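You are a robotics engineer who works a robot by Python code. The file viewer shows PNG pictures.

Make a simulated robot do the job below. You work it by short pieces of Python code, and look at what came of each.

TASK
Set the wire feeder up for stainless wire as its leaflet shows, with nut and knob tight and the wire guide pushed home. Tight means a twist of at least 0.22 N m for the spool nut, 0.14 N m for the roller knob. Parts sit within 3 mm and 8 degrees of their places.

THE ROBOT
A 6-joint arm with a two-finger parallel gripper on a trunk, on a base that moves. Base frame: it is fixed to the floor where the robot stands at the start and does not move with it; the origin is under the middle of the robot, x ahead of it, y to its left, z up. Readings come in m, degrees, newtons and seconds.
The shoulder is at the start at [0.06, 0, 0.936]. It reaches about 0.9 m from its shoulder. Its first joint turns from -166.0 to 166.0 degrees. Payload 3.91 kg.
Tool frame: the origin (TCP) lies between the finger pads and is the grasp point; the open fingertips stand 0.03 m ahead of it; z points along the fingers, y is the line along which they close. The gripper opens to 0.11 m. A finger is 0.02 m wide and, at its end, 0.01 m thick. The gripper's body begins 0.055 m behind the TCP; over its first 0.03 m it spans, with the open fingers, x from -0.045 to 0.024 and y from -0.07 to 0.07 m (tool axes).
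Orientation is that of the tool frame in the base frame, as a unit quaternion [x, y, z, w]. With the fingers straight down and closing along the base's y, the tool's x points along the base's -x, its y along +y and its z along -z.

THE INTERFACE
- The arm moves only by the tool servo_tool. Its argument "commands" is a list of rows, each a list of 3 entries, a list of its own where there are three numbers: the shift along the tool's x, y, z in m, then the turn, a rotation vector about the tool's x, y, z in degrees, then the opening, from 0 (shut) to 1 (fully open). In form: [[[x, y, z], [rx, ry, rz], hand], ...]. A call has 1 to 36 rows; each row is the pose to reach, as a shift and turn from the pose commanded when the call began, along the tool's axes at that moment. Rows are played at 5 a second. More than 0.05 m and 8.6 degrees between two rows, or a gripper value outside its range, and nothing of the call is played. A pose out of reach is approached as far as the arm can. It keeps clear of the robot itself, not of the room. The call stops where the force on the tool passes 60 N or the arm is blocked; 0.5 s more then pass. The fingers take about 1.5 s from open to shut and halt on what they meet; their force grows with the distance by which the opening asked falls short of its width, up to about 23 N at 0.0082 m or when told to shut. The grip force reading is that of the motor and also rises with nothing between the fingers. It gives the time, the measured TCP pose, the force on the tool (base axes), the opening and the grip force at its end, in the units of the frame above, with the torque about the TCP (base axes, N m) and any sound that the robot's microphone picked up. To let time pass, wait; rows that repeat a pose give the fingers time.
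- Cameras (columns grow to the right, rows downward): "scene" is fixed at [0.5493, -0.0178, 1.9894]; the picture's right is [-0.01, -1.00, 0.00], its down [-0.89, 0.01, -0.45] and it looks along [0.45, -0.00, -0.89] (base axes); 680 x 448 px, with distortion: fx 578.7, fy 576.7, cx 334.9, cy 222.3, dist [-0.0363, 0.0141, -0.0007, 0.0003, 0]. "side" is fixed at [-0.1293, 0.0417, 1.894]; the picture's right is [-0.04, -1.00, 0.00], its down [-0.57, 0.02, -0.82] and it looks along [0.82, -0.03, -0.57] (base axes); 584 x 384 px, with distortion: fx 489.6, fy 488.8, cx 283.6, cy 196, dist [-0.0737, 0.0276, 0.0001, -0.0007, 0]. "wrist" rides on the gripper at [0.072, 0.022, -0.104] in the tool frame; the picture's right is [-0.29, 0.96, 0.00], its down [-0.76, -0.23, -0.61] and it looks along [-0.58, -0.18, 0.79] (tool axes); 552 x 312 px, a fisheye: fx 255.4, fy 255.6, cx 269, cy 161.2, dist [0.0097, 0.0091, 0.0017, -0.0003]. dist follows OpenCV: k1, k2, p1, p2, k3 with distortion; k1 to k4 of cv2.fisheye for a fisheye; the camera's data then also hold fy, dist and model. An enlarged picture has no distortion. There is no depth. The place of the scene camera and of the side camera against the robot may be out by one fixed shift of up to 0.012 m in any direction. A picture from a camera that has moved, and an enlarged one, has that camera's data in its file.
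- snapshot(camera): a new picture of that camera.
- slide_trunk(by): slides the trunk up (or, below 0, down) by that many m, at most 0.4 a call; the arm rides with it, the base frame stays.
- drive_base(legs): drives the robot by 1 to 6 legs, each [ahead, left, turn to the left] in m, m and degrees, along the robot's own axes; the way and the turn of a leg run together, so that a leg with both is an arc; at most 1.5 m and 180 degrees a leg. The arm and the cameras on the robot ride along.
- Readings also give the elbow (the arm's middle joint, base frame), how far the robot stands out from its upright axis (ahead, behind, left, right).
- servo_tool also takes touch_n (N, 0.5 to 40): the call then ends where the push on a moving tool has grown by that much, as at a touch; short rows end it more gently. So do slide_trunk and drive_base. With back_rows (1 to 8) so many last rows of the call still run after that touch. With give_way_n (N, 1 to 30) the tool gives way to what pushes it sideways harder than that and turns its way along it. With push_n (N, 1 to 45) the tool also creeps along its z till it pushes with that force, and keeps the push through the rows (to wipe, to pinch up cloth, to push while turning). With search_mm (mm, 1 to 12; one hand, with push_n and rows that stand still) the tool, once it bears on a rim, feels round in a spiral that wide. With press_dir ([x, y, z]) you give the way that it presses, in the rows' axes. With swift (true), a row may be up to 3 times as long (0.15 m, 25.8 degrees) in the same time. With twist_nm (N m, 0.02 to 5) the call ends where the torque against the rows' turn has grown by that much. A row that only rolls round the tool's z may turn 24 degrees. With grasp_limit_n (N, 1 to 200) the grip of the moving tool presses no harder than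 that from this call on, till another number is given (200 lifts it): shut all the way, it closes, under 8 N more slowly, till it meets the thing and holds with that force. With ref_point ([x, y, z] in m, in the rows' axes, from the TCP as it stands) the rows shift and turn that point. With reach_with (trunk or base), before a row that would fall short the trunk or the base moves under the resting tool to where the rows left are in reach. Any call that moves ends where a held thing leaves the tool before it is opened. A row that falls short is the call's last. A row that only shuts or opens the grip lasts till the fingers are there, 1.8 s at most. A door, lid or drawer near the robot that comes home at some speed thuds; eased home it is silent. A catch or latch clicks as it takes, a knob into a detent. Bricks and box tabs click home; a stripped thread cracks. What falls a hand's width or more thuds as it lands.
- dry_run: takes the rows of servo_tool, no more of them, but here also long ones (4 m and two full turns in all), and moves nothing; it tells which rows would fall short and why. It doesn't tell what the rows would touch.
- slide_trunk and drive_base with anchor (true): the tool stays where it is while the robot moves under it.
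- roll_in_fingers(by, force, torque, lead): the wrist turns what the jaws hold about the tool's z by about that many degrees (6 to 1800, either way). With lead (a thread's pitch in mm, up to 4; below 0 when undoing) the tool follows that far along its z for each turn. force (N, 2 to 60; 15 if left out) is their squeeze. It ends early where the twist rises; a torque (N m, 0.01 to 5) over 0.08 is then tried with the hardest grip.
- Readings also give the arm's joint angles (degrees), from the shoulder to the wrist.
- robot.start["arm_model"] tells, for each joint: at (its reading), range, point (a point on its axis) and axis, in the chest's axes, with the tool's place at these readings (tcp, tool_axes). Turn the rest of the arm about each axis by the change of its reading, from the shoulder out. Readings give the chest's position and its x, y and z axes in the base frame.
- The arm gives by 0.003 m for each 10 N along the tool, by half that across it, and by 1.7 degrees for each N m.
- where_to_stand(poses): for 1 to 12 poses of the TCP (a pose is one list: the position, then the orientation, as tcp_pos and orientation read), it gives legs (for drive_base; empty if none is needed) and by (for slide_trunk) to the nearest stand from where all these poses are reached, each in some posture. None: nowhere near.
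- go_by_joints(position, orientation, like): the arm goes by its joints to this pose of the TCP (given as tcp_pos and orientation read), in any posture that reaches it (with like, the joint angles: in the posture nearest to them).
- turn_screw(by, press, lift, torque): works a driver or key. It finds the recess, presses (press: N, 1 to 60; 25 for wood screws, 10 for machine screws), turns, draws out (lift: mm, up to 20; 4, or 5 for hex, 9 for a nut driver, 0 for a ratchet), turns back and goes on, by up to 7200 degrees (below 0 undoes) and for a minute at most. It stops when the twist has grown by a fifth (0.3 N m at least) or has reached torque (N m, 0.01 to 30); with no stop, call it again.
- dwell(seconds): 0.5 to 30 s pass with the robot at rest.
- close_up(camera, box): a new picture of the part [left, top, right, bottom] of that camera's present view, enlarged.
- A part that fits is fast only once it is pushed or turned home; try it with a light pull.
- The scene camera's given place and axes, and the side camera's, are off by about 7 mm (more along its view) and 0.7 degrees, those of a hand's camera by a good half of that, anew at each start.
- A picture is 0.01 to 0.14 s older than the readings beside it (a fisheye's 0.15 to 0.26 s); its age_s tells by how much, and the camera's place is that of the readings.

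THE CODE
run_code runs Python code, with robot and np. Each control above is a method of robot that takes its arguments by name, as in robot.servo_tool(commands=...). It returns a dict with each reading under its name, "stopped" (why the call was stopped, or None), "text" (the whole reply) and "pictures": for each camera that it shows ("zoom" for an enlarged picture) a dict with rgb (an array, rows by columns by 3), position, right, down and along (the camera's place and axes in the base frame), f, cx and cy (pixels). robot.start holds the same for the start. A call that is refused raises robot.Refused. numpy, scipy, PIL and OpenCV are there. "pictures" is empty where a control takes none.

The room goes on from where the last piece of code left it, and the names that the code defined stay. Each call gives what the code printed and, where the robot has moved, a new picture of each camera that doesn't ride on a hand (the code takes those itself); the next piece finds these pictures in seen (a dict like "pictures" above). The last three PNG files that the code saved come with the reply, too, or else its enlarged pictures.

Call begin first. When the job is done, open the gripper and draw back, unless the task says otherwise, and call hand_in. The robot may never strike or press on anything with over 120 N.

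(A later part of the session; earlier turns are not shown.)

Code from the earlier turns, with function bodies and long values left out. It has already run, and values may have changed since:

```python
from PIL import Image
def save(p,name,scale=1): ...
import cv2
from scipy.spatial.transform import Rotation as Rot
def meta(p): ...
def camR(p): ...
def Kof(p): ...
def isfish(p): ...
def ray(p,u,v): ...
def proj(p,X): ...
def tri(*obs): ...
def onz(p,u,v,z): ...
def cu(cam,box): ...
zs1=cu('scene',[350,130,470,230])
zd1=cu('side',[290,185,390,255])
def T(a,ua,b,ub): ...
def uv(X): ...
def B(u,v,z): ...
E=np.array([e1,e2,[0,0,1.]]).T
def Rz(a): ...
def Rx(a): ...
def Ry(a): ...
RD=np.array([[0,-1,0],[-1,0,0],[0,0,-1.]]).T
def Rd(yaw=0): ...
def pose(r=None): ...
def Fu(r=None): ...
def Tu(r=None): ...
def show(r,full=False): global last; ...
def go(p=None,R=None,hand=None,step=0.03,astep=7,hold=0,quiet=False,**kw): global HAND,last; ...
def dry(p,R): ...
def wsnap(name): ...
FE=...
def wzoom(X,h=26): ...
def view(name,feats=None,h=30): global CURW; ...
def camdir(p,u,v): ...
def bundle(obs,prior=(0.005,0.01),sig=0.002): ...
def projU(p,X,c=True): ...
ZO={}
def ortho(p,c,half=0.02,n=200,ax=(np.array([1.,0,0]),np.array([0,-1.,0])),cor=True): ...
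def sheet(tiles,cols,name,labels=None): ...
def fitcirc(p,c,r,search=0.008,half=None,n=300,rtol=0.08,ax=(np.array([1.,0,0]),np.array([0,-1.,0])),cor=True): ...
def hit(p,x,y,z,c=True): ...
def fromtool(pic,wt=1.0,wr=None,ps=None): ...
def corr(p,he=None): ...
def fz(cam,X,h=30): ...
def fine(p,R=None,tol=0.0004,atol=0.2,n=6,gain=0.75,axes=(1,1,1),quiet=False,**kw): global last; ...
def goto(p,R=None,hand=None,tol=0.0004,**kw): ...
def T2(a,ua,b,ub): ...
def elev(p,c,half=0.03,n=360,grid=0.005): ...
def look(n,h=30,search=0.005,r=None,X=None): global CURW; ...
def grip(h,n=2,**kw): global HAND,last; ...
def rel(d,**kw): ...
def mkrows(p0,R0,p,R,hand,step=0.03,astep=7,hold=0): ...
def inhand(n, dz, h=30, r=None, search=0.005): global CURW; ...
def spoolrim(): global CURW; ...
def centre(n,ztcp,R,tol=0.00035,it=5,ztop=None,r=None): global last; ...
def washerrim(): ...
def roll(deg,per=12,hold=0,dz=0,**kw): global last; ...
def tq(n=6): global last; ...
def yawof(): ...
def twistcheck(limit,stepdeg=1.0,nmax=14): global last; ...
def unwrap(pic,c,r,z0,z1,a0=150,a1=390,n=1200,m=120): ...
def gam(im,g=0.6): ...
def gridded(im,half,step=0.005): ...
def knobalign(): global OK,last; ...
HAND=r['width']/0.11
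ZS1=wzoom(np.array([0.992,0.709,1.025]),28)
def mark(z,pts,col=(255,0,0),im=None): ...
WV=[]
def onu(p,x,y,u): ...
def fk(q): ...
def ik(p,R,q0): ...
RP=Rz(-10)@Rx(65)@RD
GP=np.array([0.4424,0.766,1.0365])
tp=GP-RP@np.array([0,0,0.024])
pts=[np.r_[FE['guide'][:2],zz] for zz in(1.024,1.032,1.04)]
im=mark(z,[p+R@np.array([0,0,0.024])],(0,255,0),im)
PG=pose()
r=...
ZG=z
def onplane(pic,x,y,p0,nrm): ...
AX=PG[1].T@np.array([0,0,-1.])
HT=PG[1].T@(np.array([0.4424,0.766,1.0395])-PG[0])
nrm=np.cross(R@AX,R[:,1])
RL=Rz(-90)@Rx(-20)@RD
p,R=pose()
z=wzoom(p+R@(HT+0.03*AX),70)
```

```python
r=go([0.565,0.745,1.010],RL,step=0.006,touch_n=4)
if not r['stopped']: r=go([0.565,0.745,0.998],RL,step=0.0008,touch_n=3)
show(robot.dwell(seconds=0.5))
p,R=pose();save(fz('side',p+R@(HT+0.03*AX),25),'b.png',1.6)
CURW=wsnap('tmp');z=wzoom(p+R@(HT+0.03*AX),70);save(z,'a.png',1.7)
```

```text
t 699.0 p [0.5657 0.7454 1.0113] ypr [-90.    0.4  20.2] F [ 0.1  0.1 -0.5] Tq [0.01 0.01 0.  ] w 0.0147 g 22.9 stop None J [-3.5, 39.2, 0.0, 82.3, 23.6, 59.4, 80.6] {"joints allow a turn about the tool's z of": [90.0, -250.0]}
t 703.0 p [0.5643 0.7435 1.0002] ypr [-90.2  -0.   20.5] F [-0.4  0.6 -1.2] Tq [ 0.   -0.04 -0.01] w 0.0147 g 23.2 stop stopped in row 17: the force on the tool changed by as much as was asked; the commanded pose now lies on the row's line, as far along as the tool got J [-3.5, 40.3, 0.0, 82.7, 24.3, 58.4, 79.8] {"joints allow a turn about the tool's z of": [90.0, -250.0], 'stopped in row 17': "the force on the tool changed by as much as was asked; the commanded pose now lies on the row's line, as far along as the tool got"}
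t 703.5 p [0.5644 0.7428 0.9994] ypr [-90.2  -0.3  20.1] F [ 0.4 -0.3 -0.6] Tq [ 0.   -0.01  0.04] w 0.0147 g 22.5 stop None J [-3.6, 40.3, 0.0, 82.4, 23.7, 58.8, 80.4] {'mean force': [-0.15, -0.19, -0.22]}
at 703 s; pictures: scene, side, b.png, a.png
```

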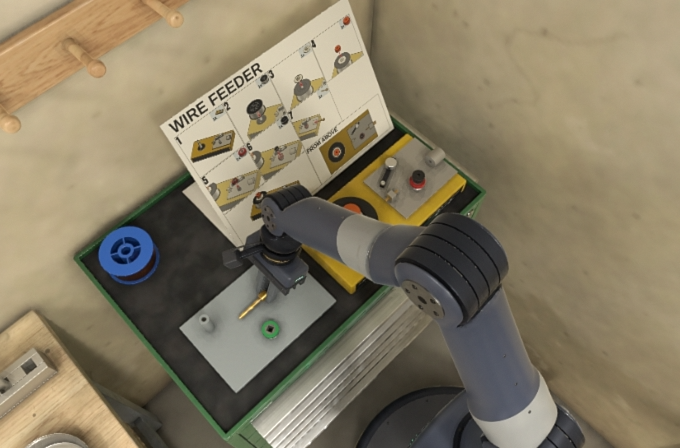

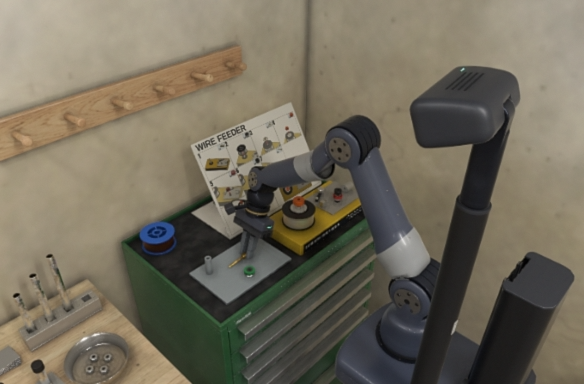

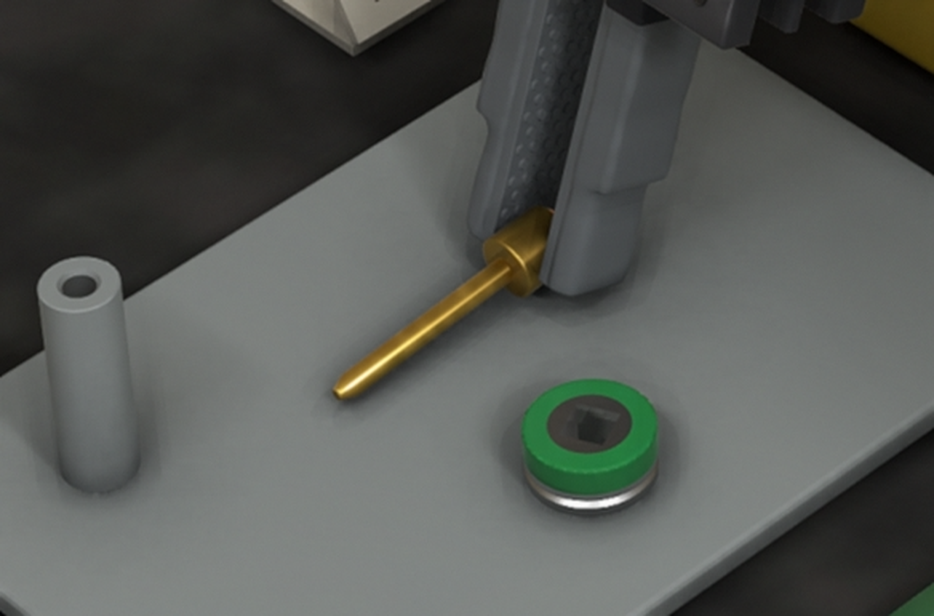

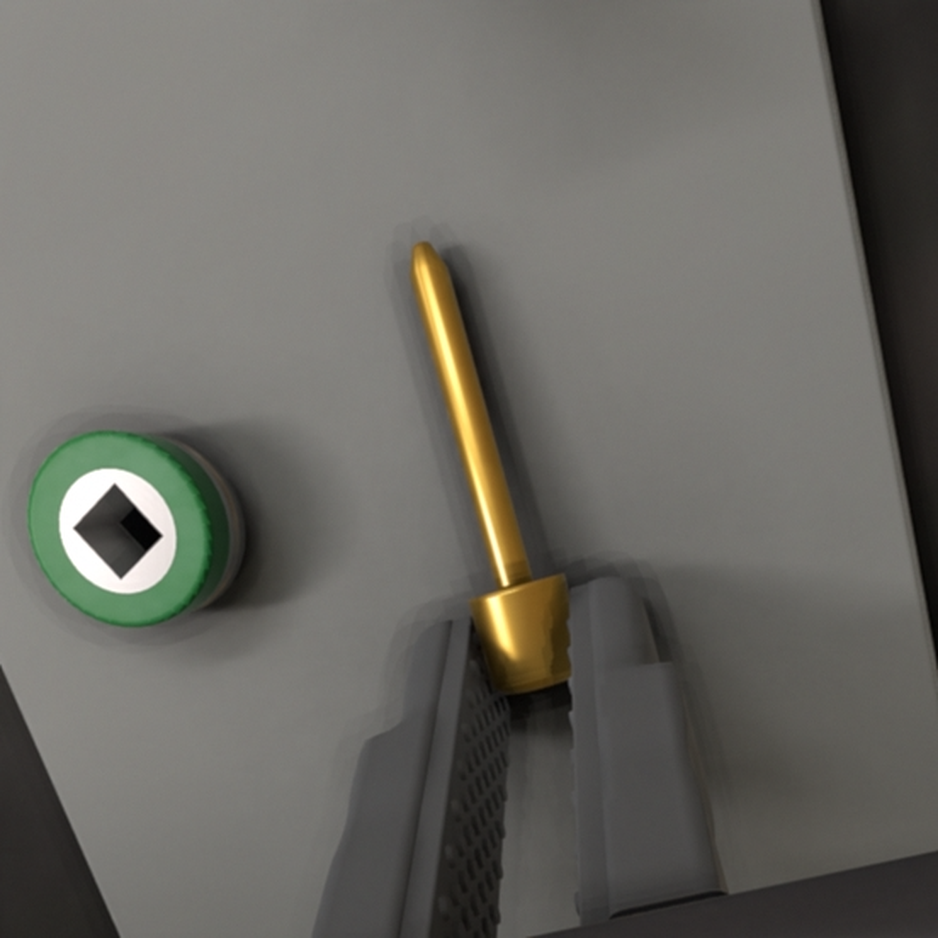

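```python
p,R=pose();HW=p+R@(HT+0.008*AX);print('head centre',HW)
grip(0.195,3)
last=robot.dwell(seconds=1)
CURW=wsnap('tmp');z=wzoom(p+R@(HT+0.03*AX),70);save(z,'a.png',1.4)
rel([0,0,0.002],step=0.001,hold=1)
p,R=pose();tip0=p+R@np.array([0,0,0.03]);print(tip0)
RU=Rz(-90)@Rx(5)@RD
tip1=np.array([HW[0]+0.003,tip0[1],0.973])
rows=[]
for i in range(1,15):
    a=min(i/12,1);Ri=R@Rot.from_rotvec(Rot.from_matrix(R.T@RU).as_rotvec()*a).as_matrix();pi=tip0+(tip1-tip0)*a-Ri@np.array([0,0,0.03])
    rows.append([list(R.T@(pi-p)),list(Rot.from_matrix(R.T@Ri).as_rotvec(degrees=True)),HAND])
last=robot.servo_tool(commands=rows,touch_n=5);show(last)
last=robot.dwell(seconds=0.5)
p,R=pose();print(p+R@np.array([0,0,0.03]))
CURW=wsnap('tmp');z=wzoom(HW-[0.025,0,0],70);save(z,'b.png',1.7);save(fz('side',HW-[0.02,0,0],25),'c.png',1.6)
```

```text
head centre [0.5532 0.7421 0.9762]
t 704.4 p [0.5641 0.7425 0.9992] ypr [-90.2  -0.3  20.1] F [-0.3 -0.3  0.6] Tq [-0.01  0.01  0.  ] w 0.0216 g 0.1 stop None J [-3.6, 40.3, 0.0, 82.4, 23.7, 58.8, 80.5] {'mean force': [-0.16, 0.03, 0.33], "joints allow a turn about the tool's z of": [90.0, -250.0]}
t 706.2 p [0.5647 0.7448 1.0032] ypr [-90.2  -0.3  20.1] F [0.6 0.3 0.4] Tq [ 0.01 -0.04 -0.02] w 0.0216 g 0.2 stop None J [-3.6, 40.2, 0.0, 82.2, 23.6, 59.2, 80.6] {"joints allow a turn about the tool's z of": [90.0, -250.0]}
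[0.5544 0.7446 0.975 ]
t 709.2 p [0.553  0.7441 1.0018] ypr [-89.8   0.3  -5. ] F [0.3 0.3 0.7] Tq [-0.04  0.02  0.04] w 0.0216 g 0.0 stop None J [-15.3, 40.8, 0.0, 78.7, -5.4, 61.5, 107.0] {'mean force': [-0.22, 0.54, -0.36], "joints allow a turn about the tool's z of": [60.0, -280.0]}
[0.5555 0.7443 0.9719]
at 710 s; pictures: scene, side, a.png, b.png, c.png
```

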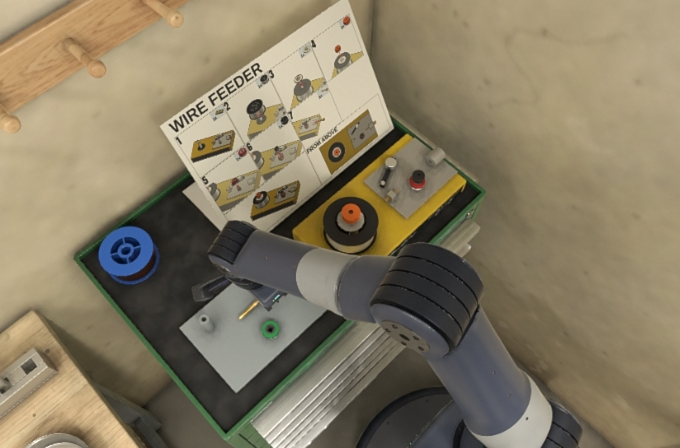

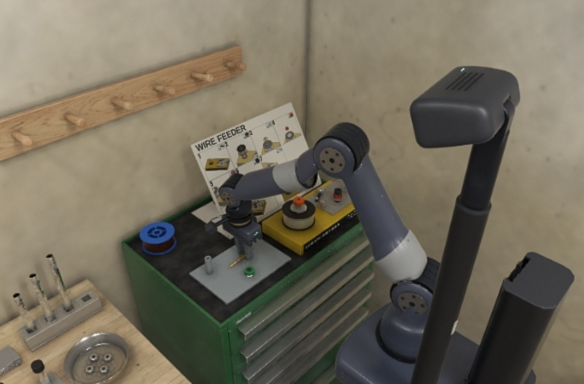

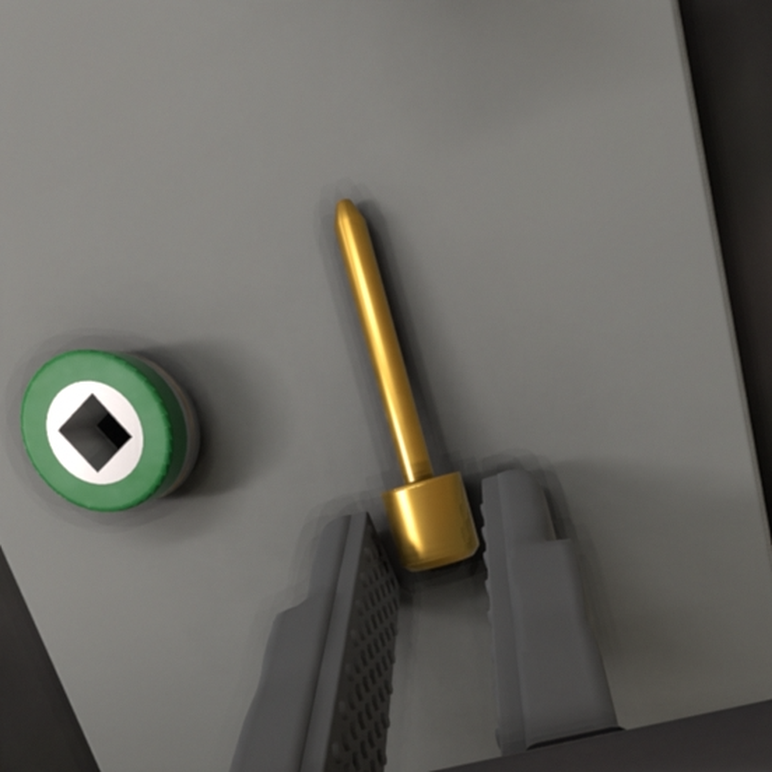

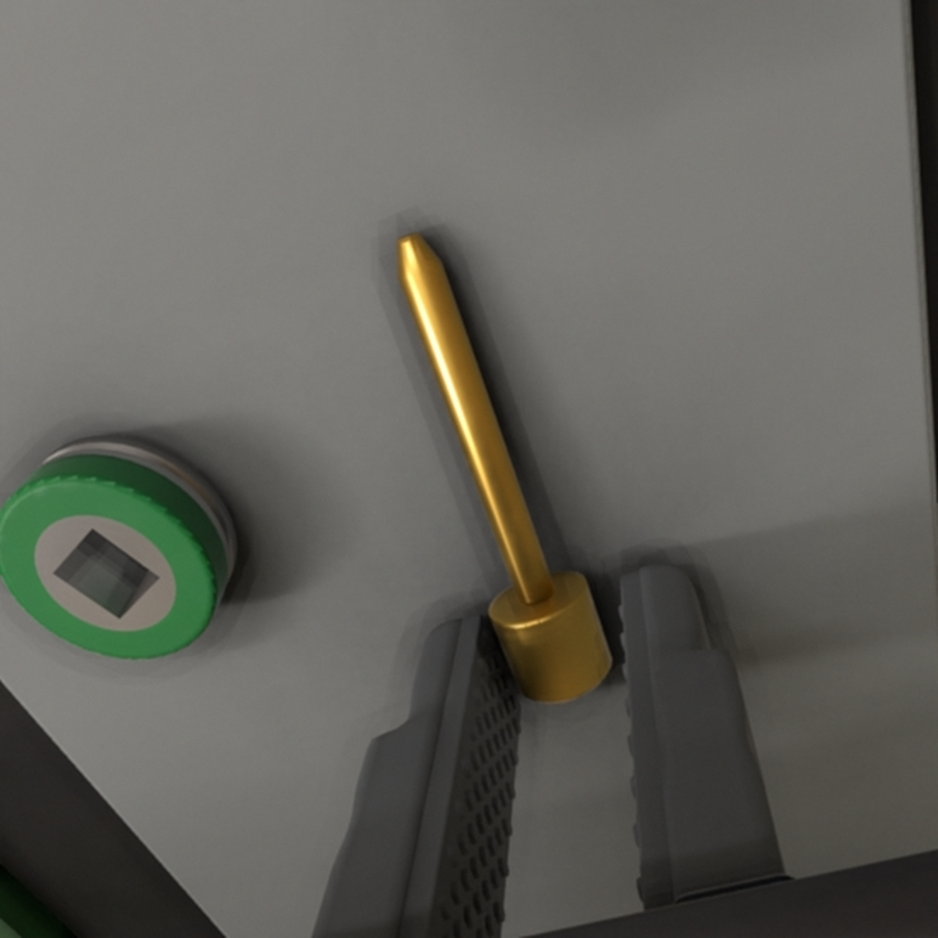

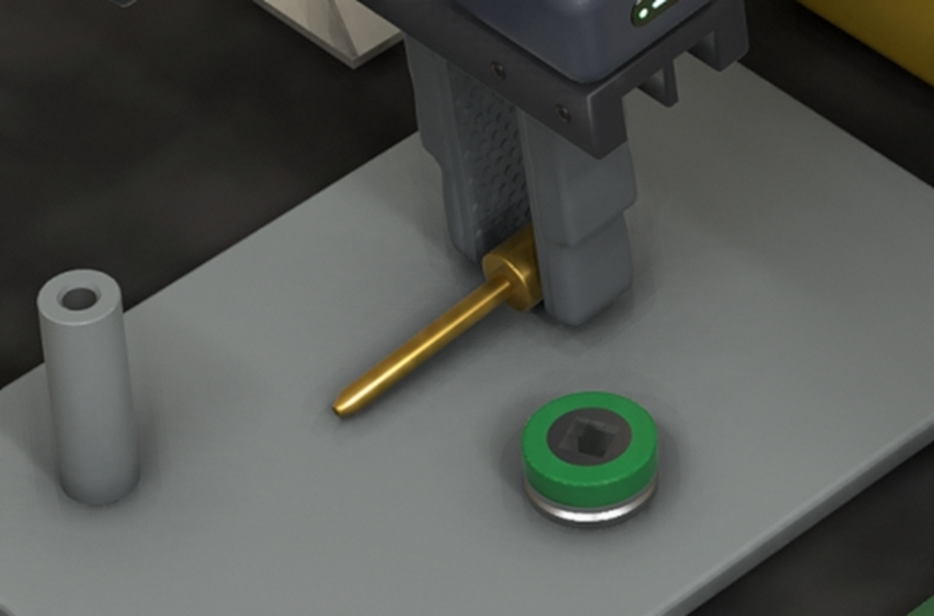

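```python
fine(np.array([0.5565,0.7432,0.9702])-RU@np.array([0,0,0.03]),RU,n=4,touch_n=4)
last=robot.dwell(seconds=0.5)
def guidepic(name,dz=0.0245,pic=None):
    global CURW
    p,R=pose();c=p+R@np.array([0.032,0,dz])
    CURW=wsnap('tmp');z=wzoom(c,66)
    im=gam(ortho(z,c,0.05,1000,(-R[:,0],R[:,1]*-1)),0.8)[300:700].copy()
    for x in np.arange(-0.015,0.081,0.005):
        X=int(round(499.5-(x-0.032)*1e4));cv2.line(im,(X,195),(X,204),(0,255,255),1);cv2.putText(im,'%d'%round(x*1000),(X-8,330),0,0.4,(0,255,255),1);cv2.line(im,(X,300),(X,315),(0,255,255),1)
    Image.fromarray(im).save(name);return z
p,R=pose();print(p+R@np.array([0,0,0.03]))
z=guidepic('a.png',dz=0.03-(0.9762-(p+R@np.array([0,0,0.03]))[2]))
```

```text
t 712.1 p [0.5526 0.7425 1.0021] ypr [-89.9  -0.2  -5.2] F [-0.4 -0.2  0.6] Tq [-0.04 -0.01  0.  ] w 0.0216 g 0.0 stop None J [-15.3, 40.9, 0.0, 78.6, -5.6, 62.0, 107.2] {"joints allow a turn about the tool's z of": [60.0, -280.0]}
[0.5553 0.7424 0.9722]
at 713 s; pictures: scene, side, a.png
```

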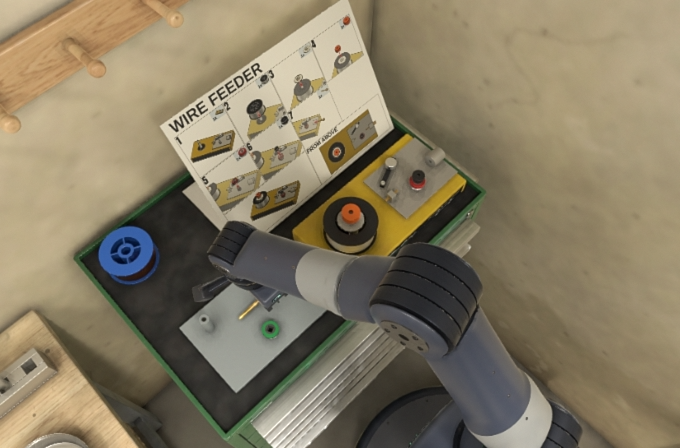

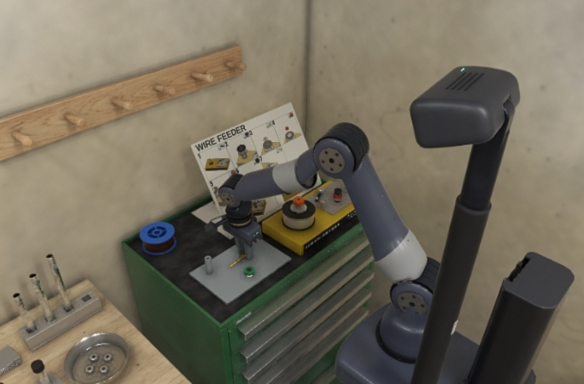

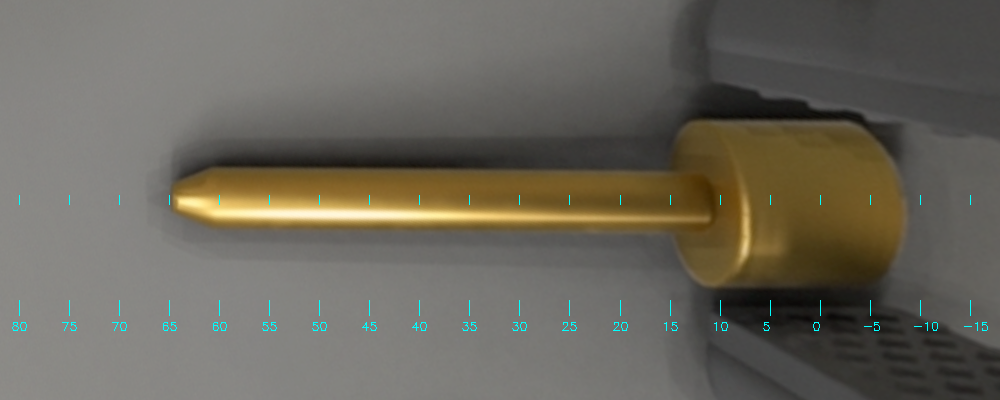

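```python
for i in range(4):
    p,R=pose();t_=p+R@np.array([0,0,0.03])
    if t_[2]<0.9708: break
    rel([0.0004,0,-0.0008],hold=2)
grip(0,3)
p,R=pose();t_=p+R@np.array([0,0,0.03]);print(t_)
GZ=0.03-(0.9762-t_[2]);print(GZ)
z=guidepic('a.png',dz=GZ)
rel([0,0,0.04],step=0.006)
go([0.57,0.73,1.10],Rd(-90),step=0.015)
last=robot.dwell(seconds=0.5)
z=guidepic('b.png',dz=GZ);ZG=z
p,R=pose();ZD=fz('side',p+R@np.array([0.03,0,GZ]),20);save(ZD,'c.png',1.7)
```

```text
t 713.3 p [0.5548 0.7442 0.9996] ypr [-89.9  -0.2  -5.2] F [-0.4  0.3 -0.2] Tq [-0.01  0.04 -0.02] w 0.0216 g 0.0 stop None J [-15.2, 41.1, 0.0, 78.5, -5.6, 61.9, 107.1] {'mean force': [-0.04, -0.26, 0.36], "joints allow a turn about the tool's z of": [60.0, -280.0]}
t 714.3 p [0.5547 0.7444 0.9999] ypr [-89.9  -0.2  -5.2] F [0.7 0.3 0. ] Tq [-0.03  0.01 -0.02] w 0.0146 g 23.4 stop None J [-15.2, 41.1, 0.0, 78.4, -5.7, 62.1, 107.1] {'mean force': [-0.03, -0.04, 0.27], "joints allow a turn about the tool's z of": [60.0, -280.0]}
[0.5574 0.7443 0.97  ]
0.023822644361382456
t 717.0 p [0.5533 0.7439 1.0394] ypr [-89.9  -0.2  -5.3] F [ 0.1 -0.2 -1.4] Tq [0.03 0.01 0.01] w 0.0146 g 22.9 stop None J [-15.3, 37.9, 0.0, 76.1, -5.4, 67.6, 106.5] {"joints allow a turn about the tool's z of": [60.0, -280.0]}
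t 719.0 p [0.5703 0.7293 1.1021] ypr [-90.2   0.4   0. ] F [ 0.5 -0.2 -1. ] Tq [ 0.01 -0.04 -0.01] w 0.0146 g 22.8 stop None J [-11.6, 30.3, 0.0, 76.5, 0.1, 72.9, 101.1] {"joints allow a turn about the tool's z of": [70.0, -270.0]}
at 720 s; pictures: scene, side, a.png, b.png, c.png
```

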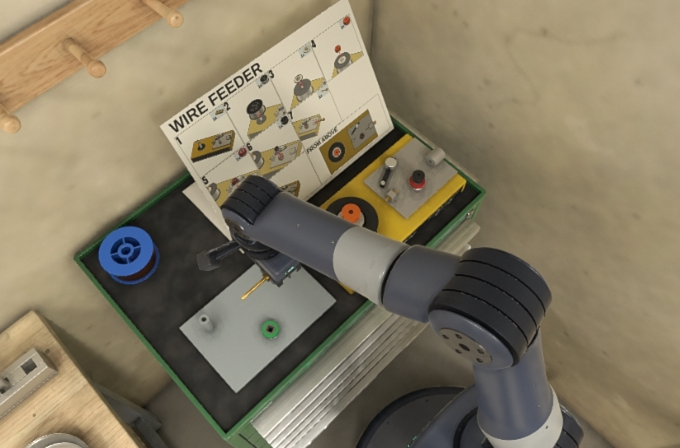

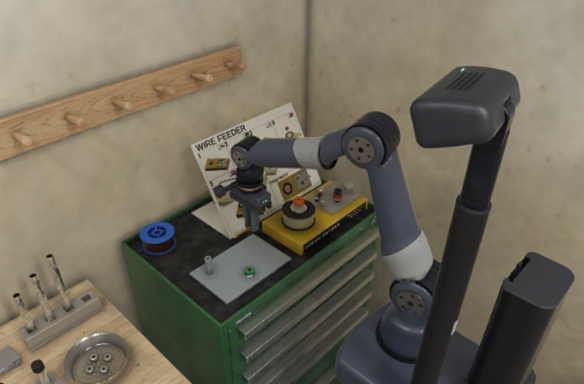

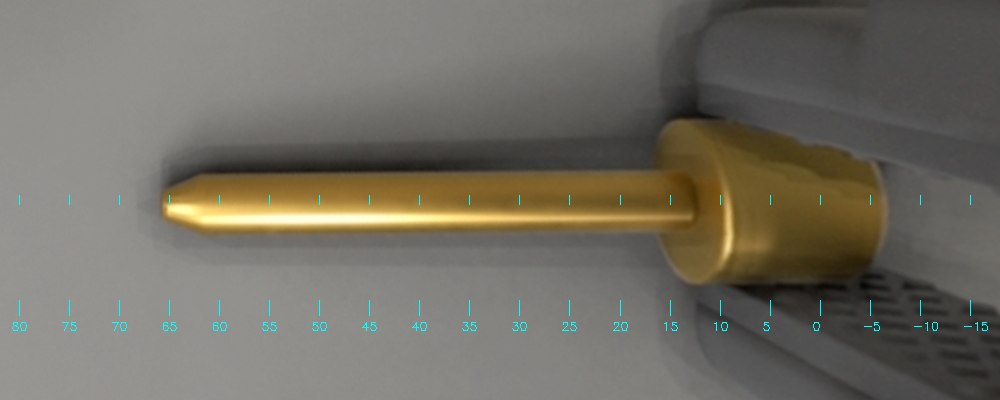

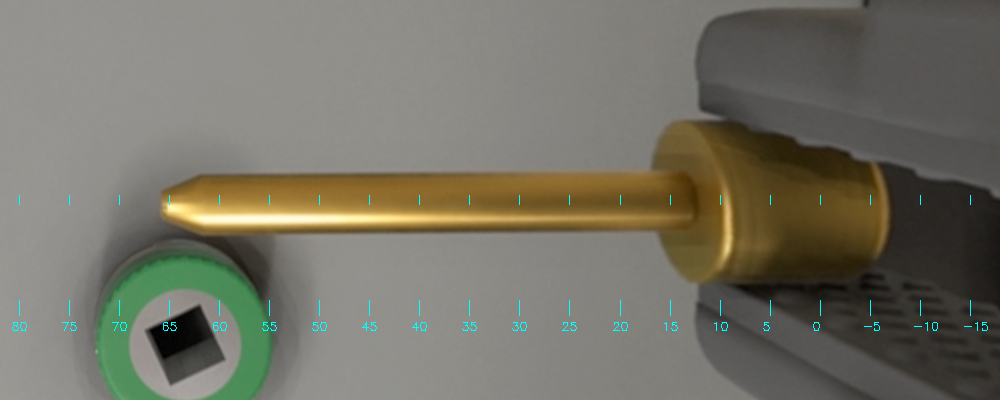

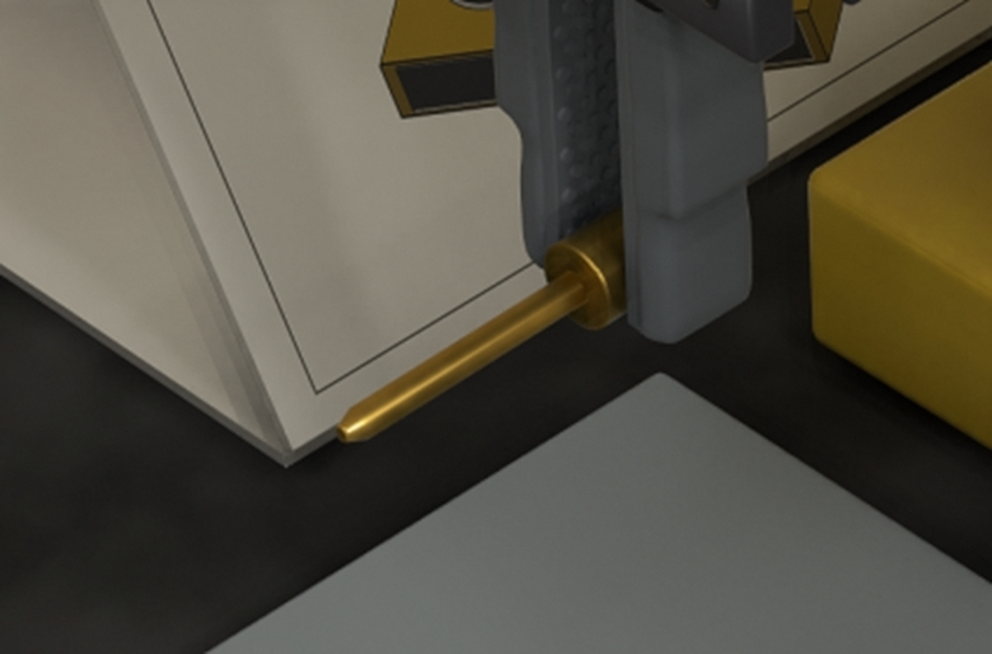

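```python
axv=(np.array([0,1.,0]),np.array([0,0,-1.]));t=[];ob=[]
for nm,pic in [('g1',ZO[('g1','hole')]),('g4',ZO[('g4','hole')]),('g5',ZO[('g5','hole')]),('w0',WV[0][1]),('w1',WV[1][1]),('zs1',zs1),('zd1',zd1)]:
    Y,r_,vis=fitcirc(pic,np.array([0.9578,0.7092,1.025]),0.0033,search=0.004,ax=axv,half=0.018,n=300);t.append(vis);print(nm,Y,r_)
    ob.append((corr(pic),*projU(pic,Y)))
X,e=tri(*ob);print(E.T@X,e)
Y,r_,vis=fitcirc(ZS1,np.array([0.9890,0.7092,1.025]),0.005,search=0.004,ax=axv,half=0.018,n=300);t.append(vis);print(Y,r_)
sheet(t,4,'a.png')
go([0.62,0.70,1.17],Rd(-90),step=0.02);go([1.0,0.69,1.17],Rd(-90),step=0.02)
go([1.06,0.7095,1.10],Rd(-90),step=0.008,touch_n=5)
last=robot.dwell(seconds=0.5)
save(wsnap('tmp'),'b.png',2)
```

```text
g1 [0.9578 0.7087 1.0256] 0.0032990842846678443
g4 [0.9578 0.7092 1.0268] 0.0033047641115985784
g5 [0.9578 0.7088 1.0246] 0.0033509041736701837
w0 [0.9578 0.7108 1.0257] 0.003224651065267145
w1 [0.9578 0.7086 1.0229] 0.0032185668964363565
zs1 [0.9578 0.709  1.0265] 0.0032608390161169673
zd1 [0.9578 0.7089 1.0259] 0.0032276608656460716
[0.9573 0.7091 1.0263] [0.0006 0.0007 0.0007 0.0014 0.0009 0.0005 0.0005]
[0.989  0.7096 1.0241] 0.004582807813487412
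t 721.7 p [0.6218 0.7009 1.1686] ypr [-90.3  -0.3   0.1] F [ 0.7 -0.3 -1.1] Tq [-0.01  0.03 -0.05] w 0.0146 g 23.0 stop None J [-5.5, 22.1, 0.0, 76.1, 0.2, 82.2, 95.1] {"joints allow a turn about the tool's z of": [70.0, -260.0]}
t 727.3 p [0.9985 0.6923 1.1697] ypr [-89.8   0.   -0.1] F [ 0.1  0.6 -0.4] Tq [ 0.01  0.01 -0.01] w 0.0146 g 22.6 stop None J [37.8, 39.2, 0.0, 50.5, -0.1, 90.2, 51.3] {"joints allow a turn about the tool's z of": [120.0, -220.0]}
t 731.9 p [1.0616 0.7091 1.0999] ypr [-89.8   0.3   0.2] F [0.3 0.4 0. ] Tq [0.01 0.01 0.01] w 0.0146 g 22.8 stop None J [41.5, 50.9, 0.0, 42.7, 0.4, 86.4, 47.6] {"joints allow a turn about the tool's z of": [120.0, -220.0]}
at 732 s; pictures: scene, side, a.png, b.png
```

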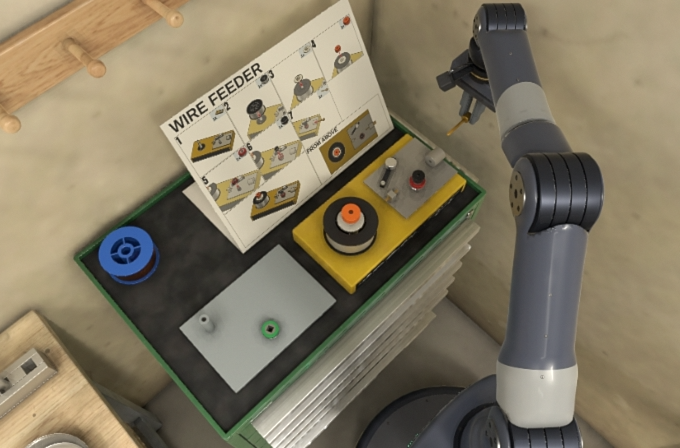

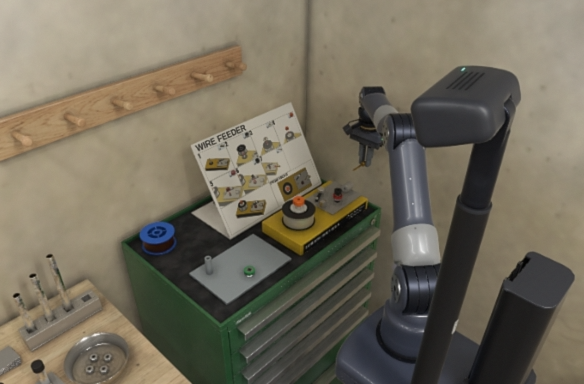

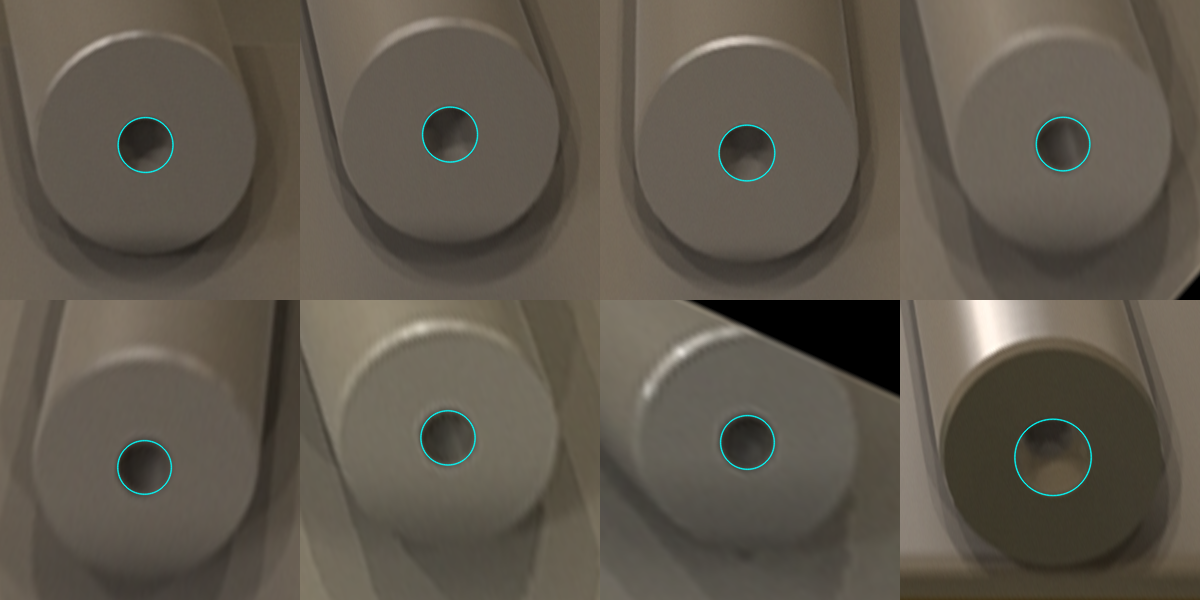

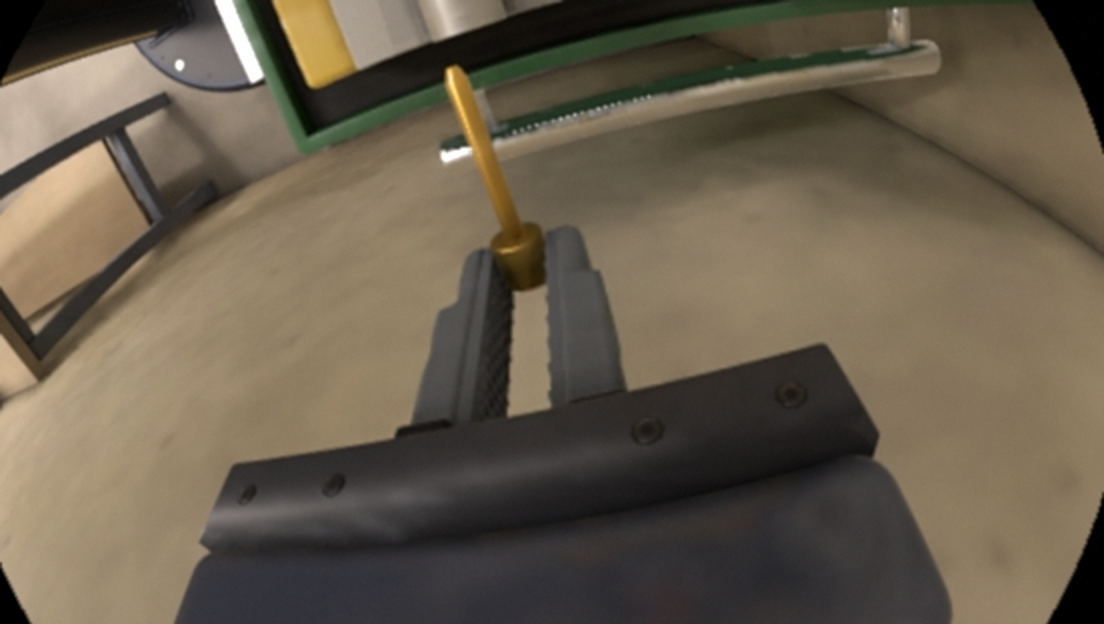

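```python
TIP=np.array([0.0658,-0.0005,0.0232])
SM=np.array([0.9888,0.7092,1.0258])
tp=SM+[0.005,0,0]-Rd(-90)@TIP;print(tp)
r=go(tp+[0.001,0,0.003],Rd(-90),step=0.006,touch_n=4)
if not r['stopped']: fine(tp,Rd(-90),n=5)
def checkalign():
    global CURW,last
    last=robot.dwell(seconds=0.5)
    p,R=pose();tip=p+R@TIP;print('tip by readings',tip,'minus mouth',((tip-SM)*1000).round(1))
    CURW=wsnap('tmp');z=wzoom(np.array([0.995,0.709,1.0258]),48)
    c=np.array([0.995,0.7092,1.0258])
    im=gridded(gam(ortho(z,c,0.04,800),0.8),0.04)[150:650];Image.fromarray(im).save('a.png')
    line=[np.array([u,SM[1],SM[2]]) for u in np.r_[0.9576,0.9888,np.arange(0.994,1.06,0.01)]]
    zd=fz('side',c+[0.01,0,0],16);zs=fz('scene',c+[0.01,0,0],26)
    Image.fromarray(gam(mark(zd,line),0.8)).resize((1168,768),Image.LANCZOS).save('b.png');Image.fromarray(gam(mark(zs,line),0.8)).resize((1020,674),Image.LANCZOS).save('c.png')
    return z,zd,zs
ZA=checkalign()
```

```text
[1.0596 0.7097 1.049 ]
t 735.2 p [1.0598 0.7096 1.0521] ypr [-90.2  -0.2  -0.1] F [-0.1 -0.4 -0.2] Tq [ 0.01 -0.01  0.01] w 0.0146 g 22.9 stop None J [41.2, 52.9, 0.0, 47.5, -0.1, 79.8, 48.4] {"joints allow a turn about the tool's z of": [120.0, -220.0]}
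t 737.7 p [1.0597 0.7094 1.0484] ypr [-90.3   0.4   0. ] F [ 0.1 -0.1 -0.6] Tq [ 0.02 -0.02 -0.03] w 0.0146 g 23.0 stop None J [41.4, 52.7, 0.0, 48.3, 0.3, 78.6, 48.1] {"joints allow a turn about the tool's z of": [120.0, -220.0]}
tip by readings [0.9938 0.7095 1.0252] minus mouth [ 5.   0.3 -0.6]
at 738 s; pictures: scene, side, a.png, b.png, c.png
```

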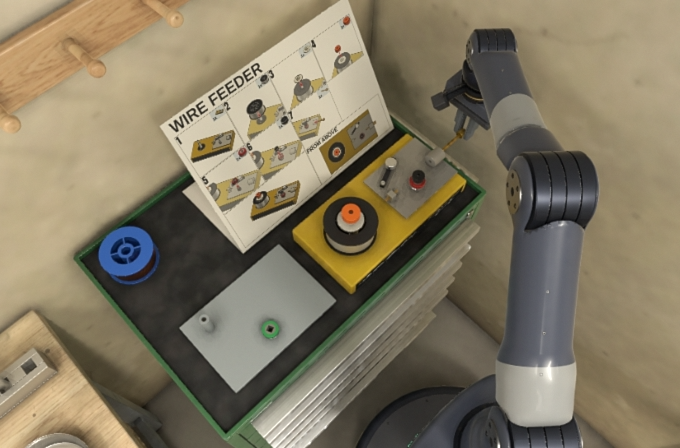

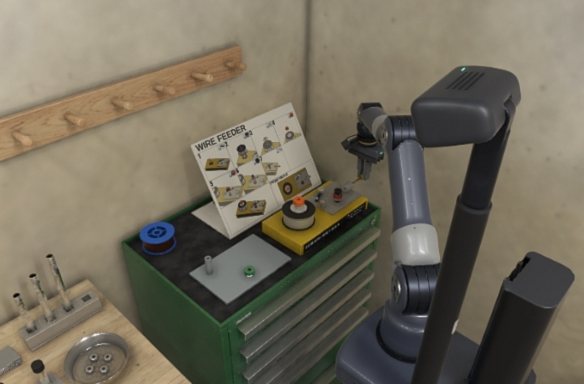

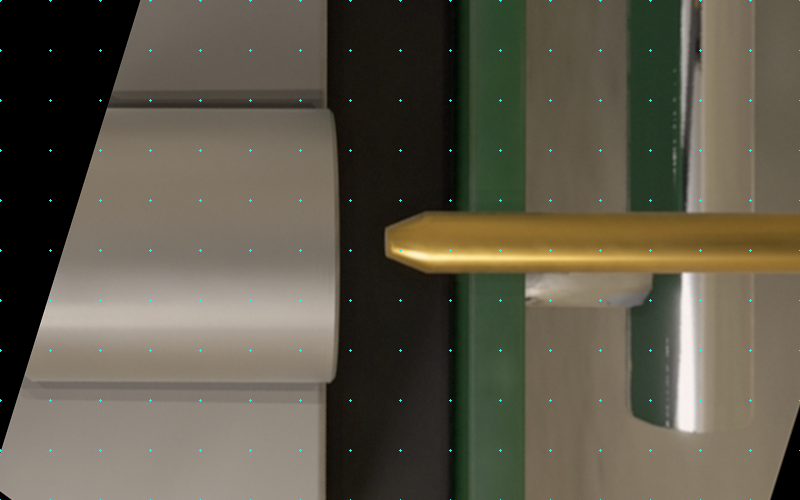

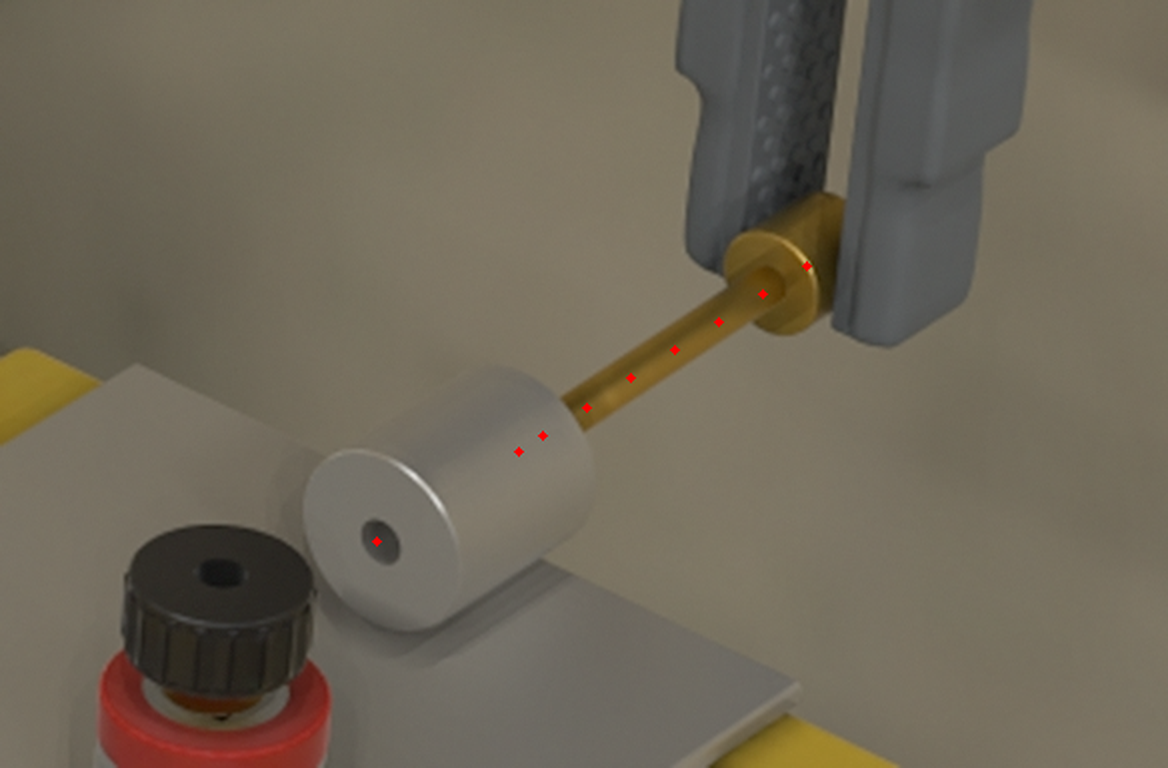

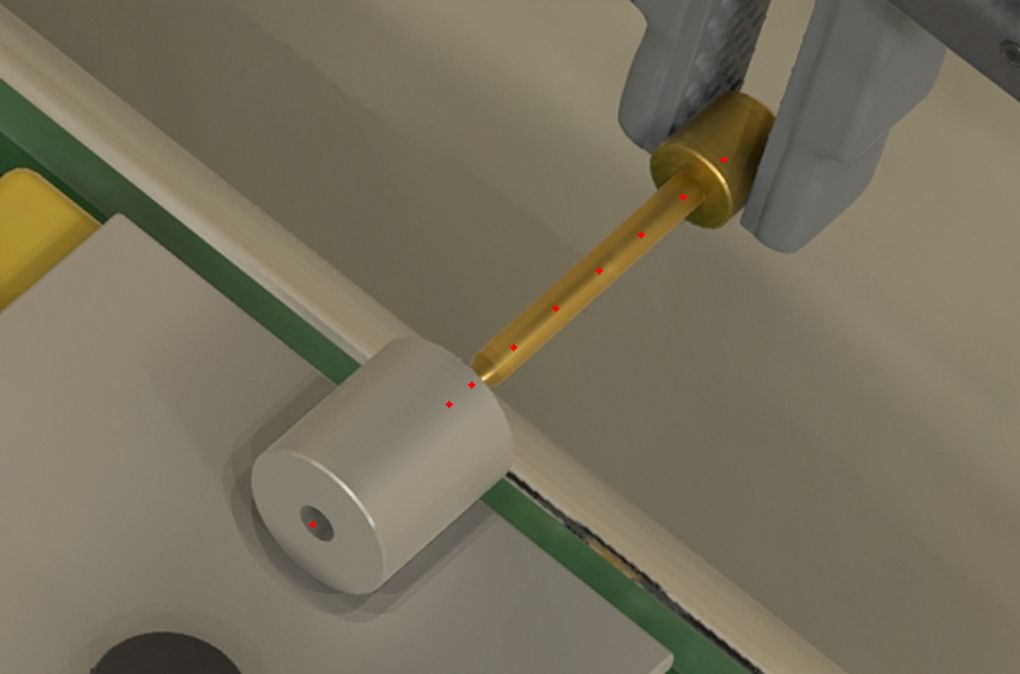

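```python
p,R=pose()
r=go([1.035,0.7092,1.0487],Rd(-90),step=0.001,touch_n=5)
show(robot.dwell(seconds=0.5))
ZA=checkalign()
```

```text
t 743.5 p [1.0334 0.7101 1.0474] ypr [-89.7  -0.3   0. ] F [-0.   0.6 -0.9] Tq [ 0.01 -0.03 -0.03] w 0.0146 g 23.0 stop None J [39.3, 50.1, 0.0, 53.1, -0.2, 76.9, 49.7] {"joints allow a turn about the tool's z of": [120.0, -220.0]}
t 744.0 p [1.0335 0.71   1.0474] ypr [-89.7  -0.3   0. ] F [-1.   1.7 -0.5] Tq [ 0.01 -0.02 -0.04] w 0.0146 g 23.2 stop None J [39.3, 50.1, 0.0, 53.1, -0.2, 76.9, 49.7] {'mean force': [0.39, 0.69, -0.48]}
tip by readings [0.9677 0.7091 1.0242] minus mouth [-21.1  -0.1  -1.6]
at 745 s; pictures: scene, side, a.png, b.png, c.png
```

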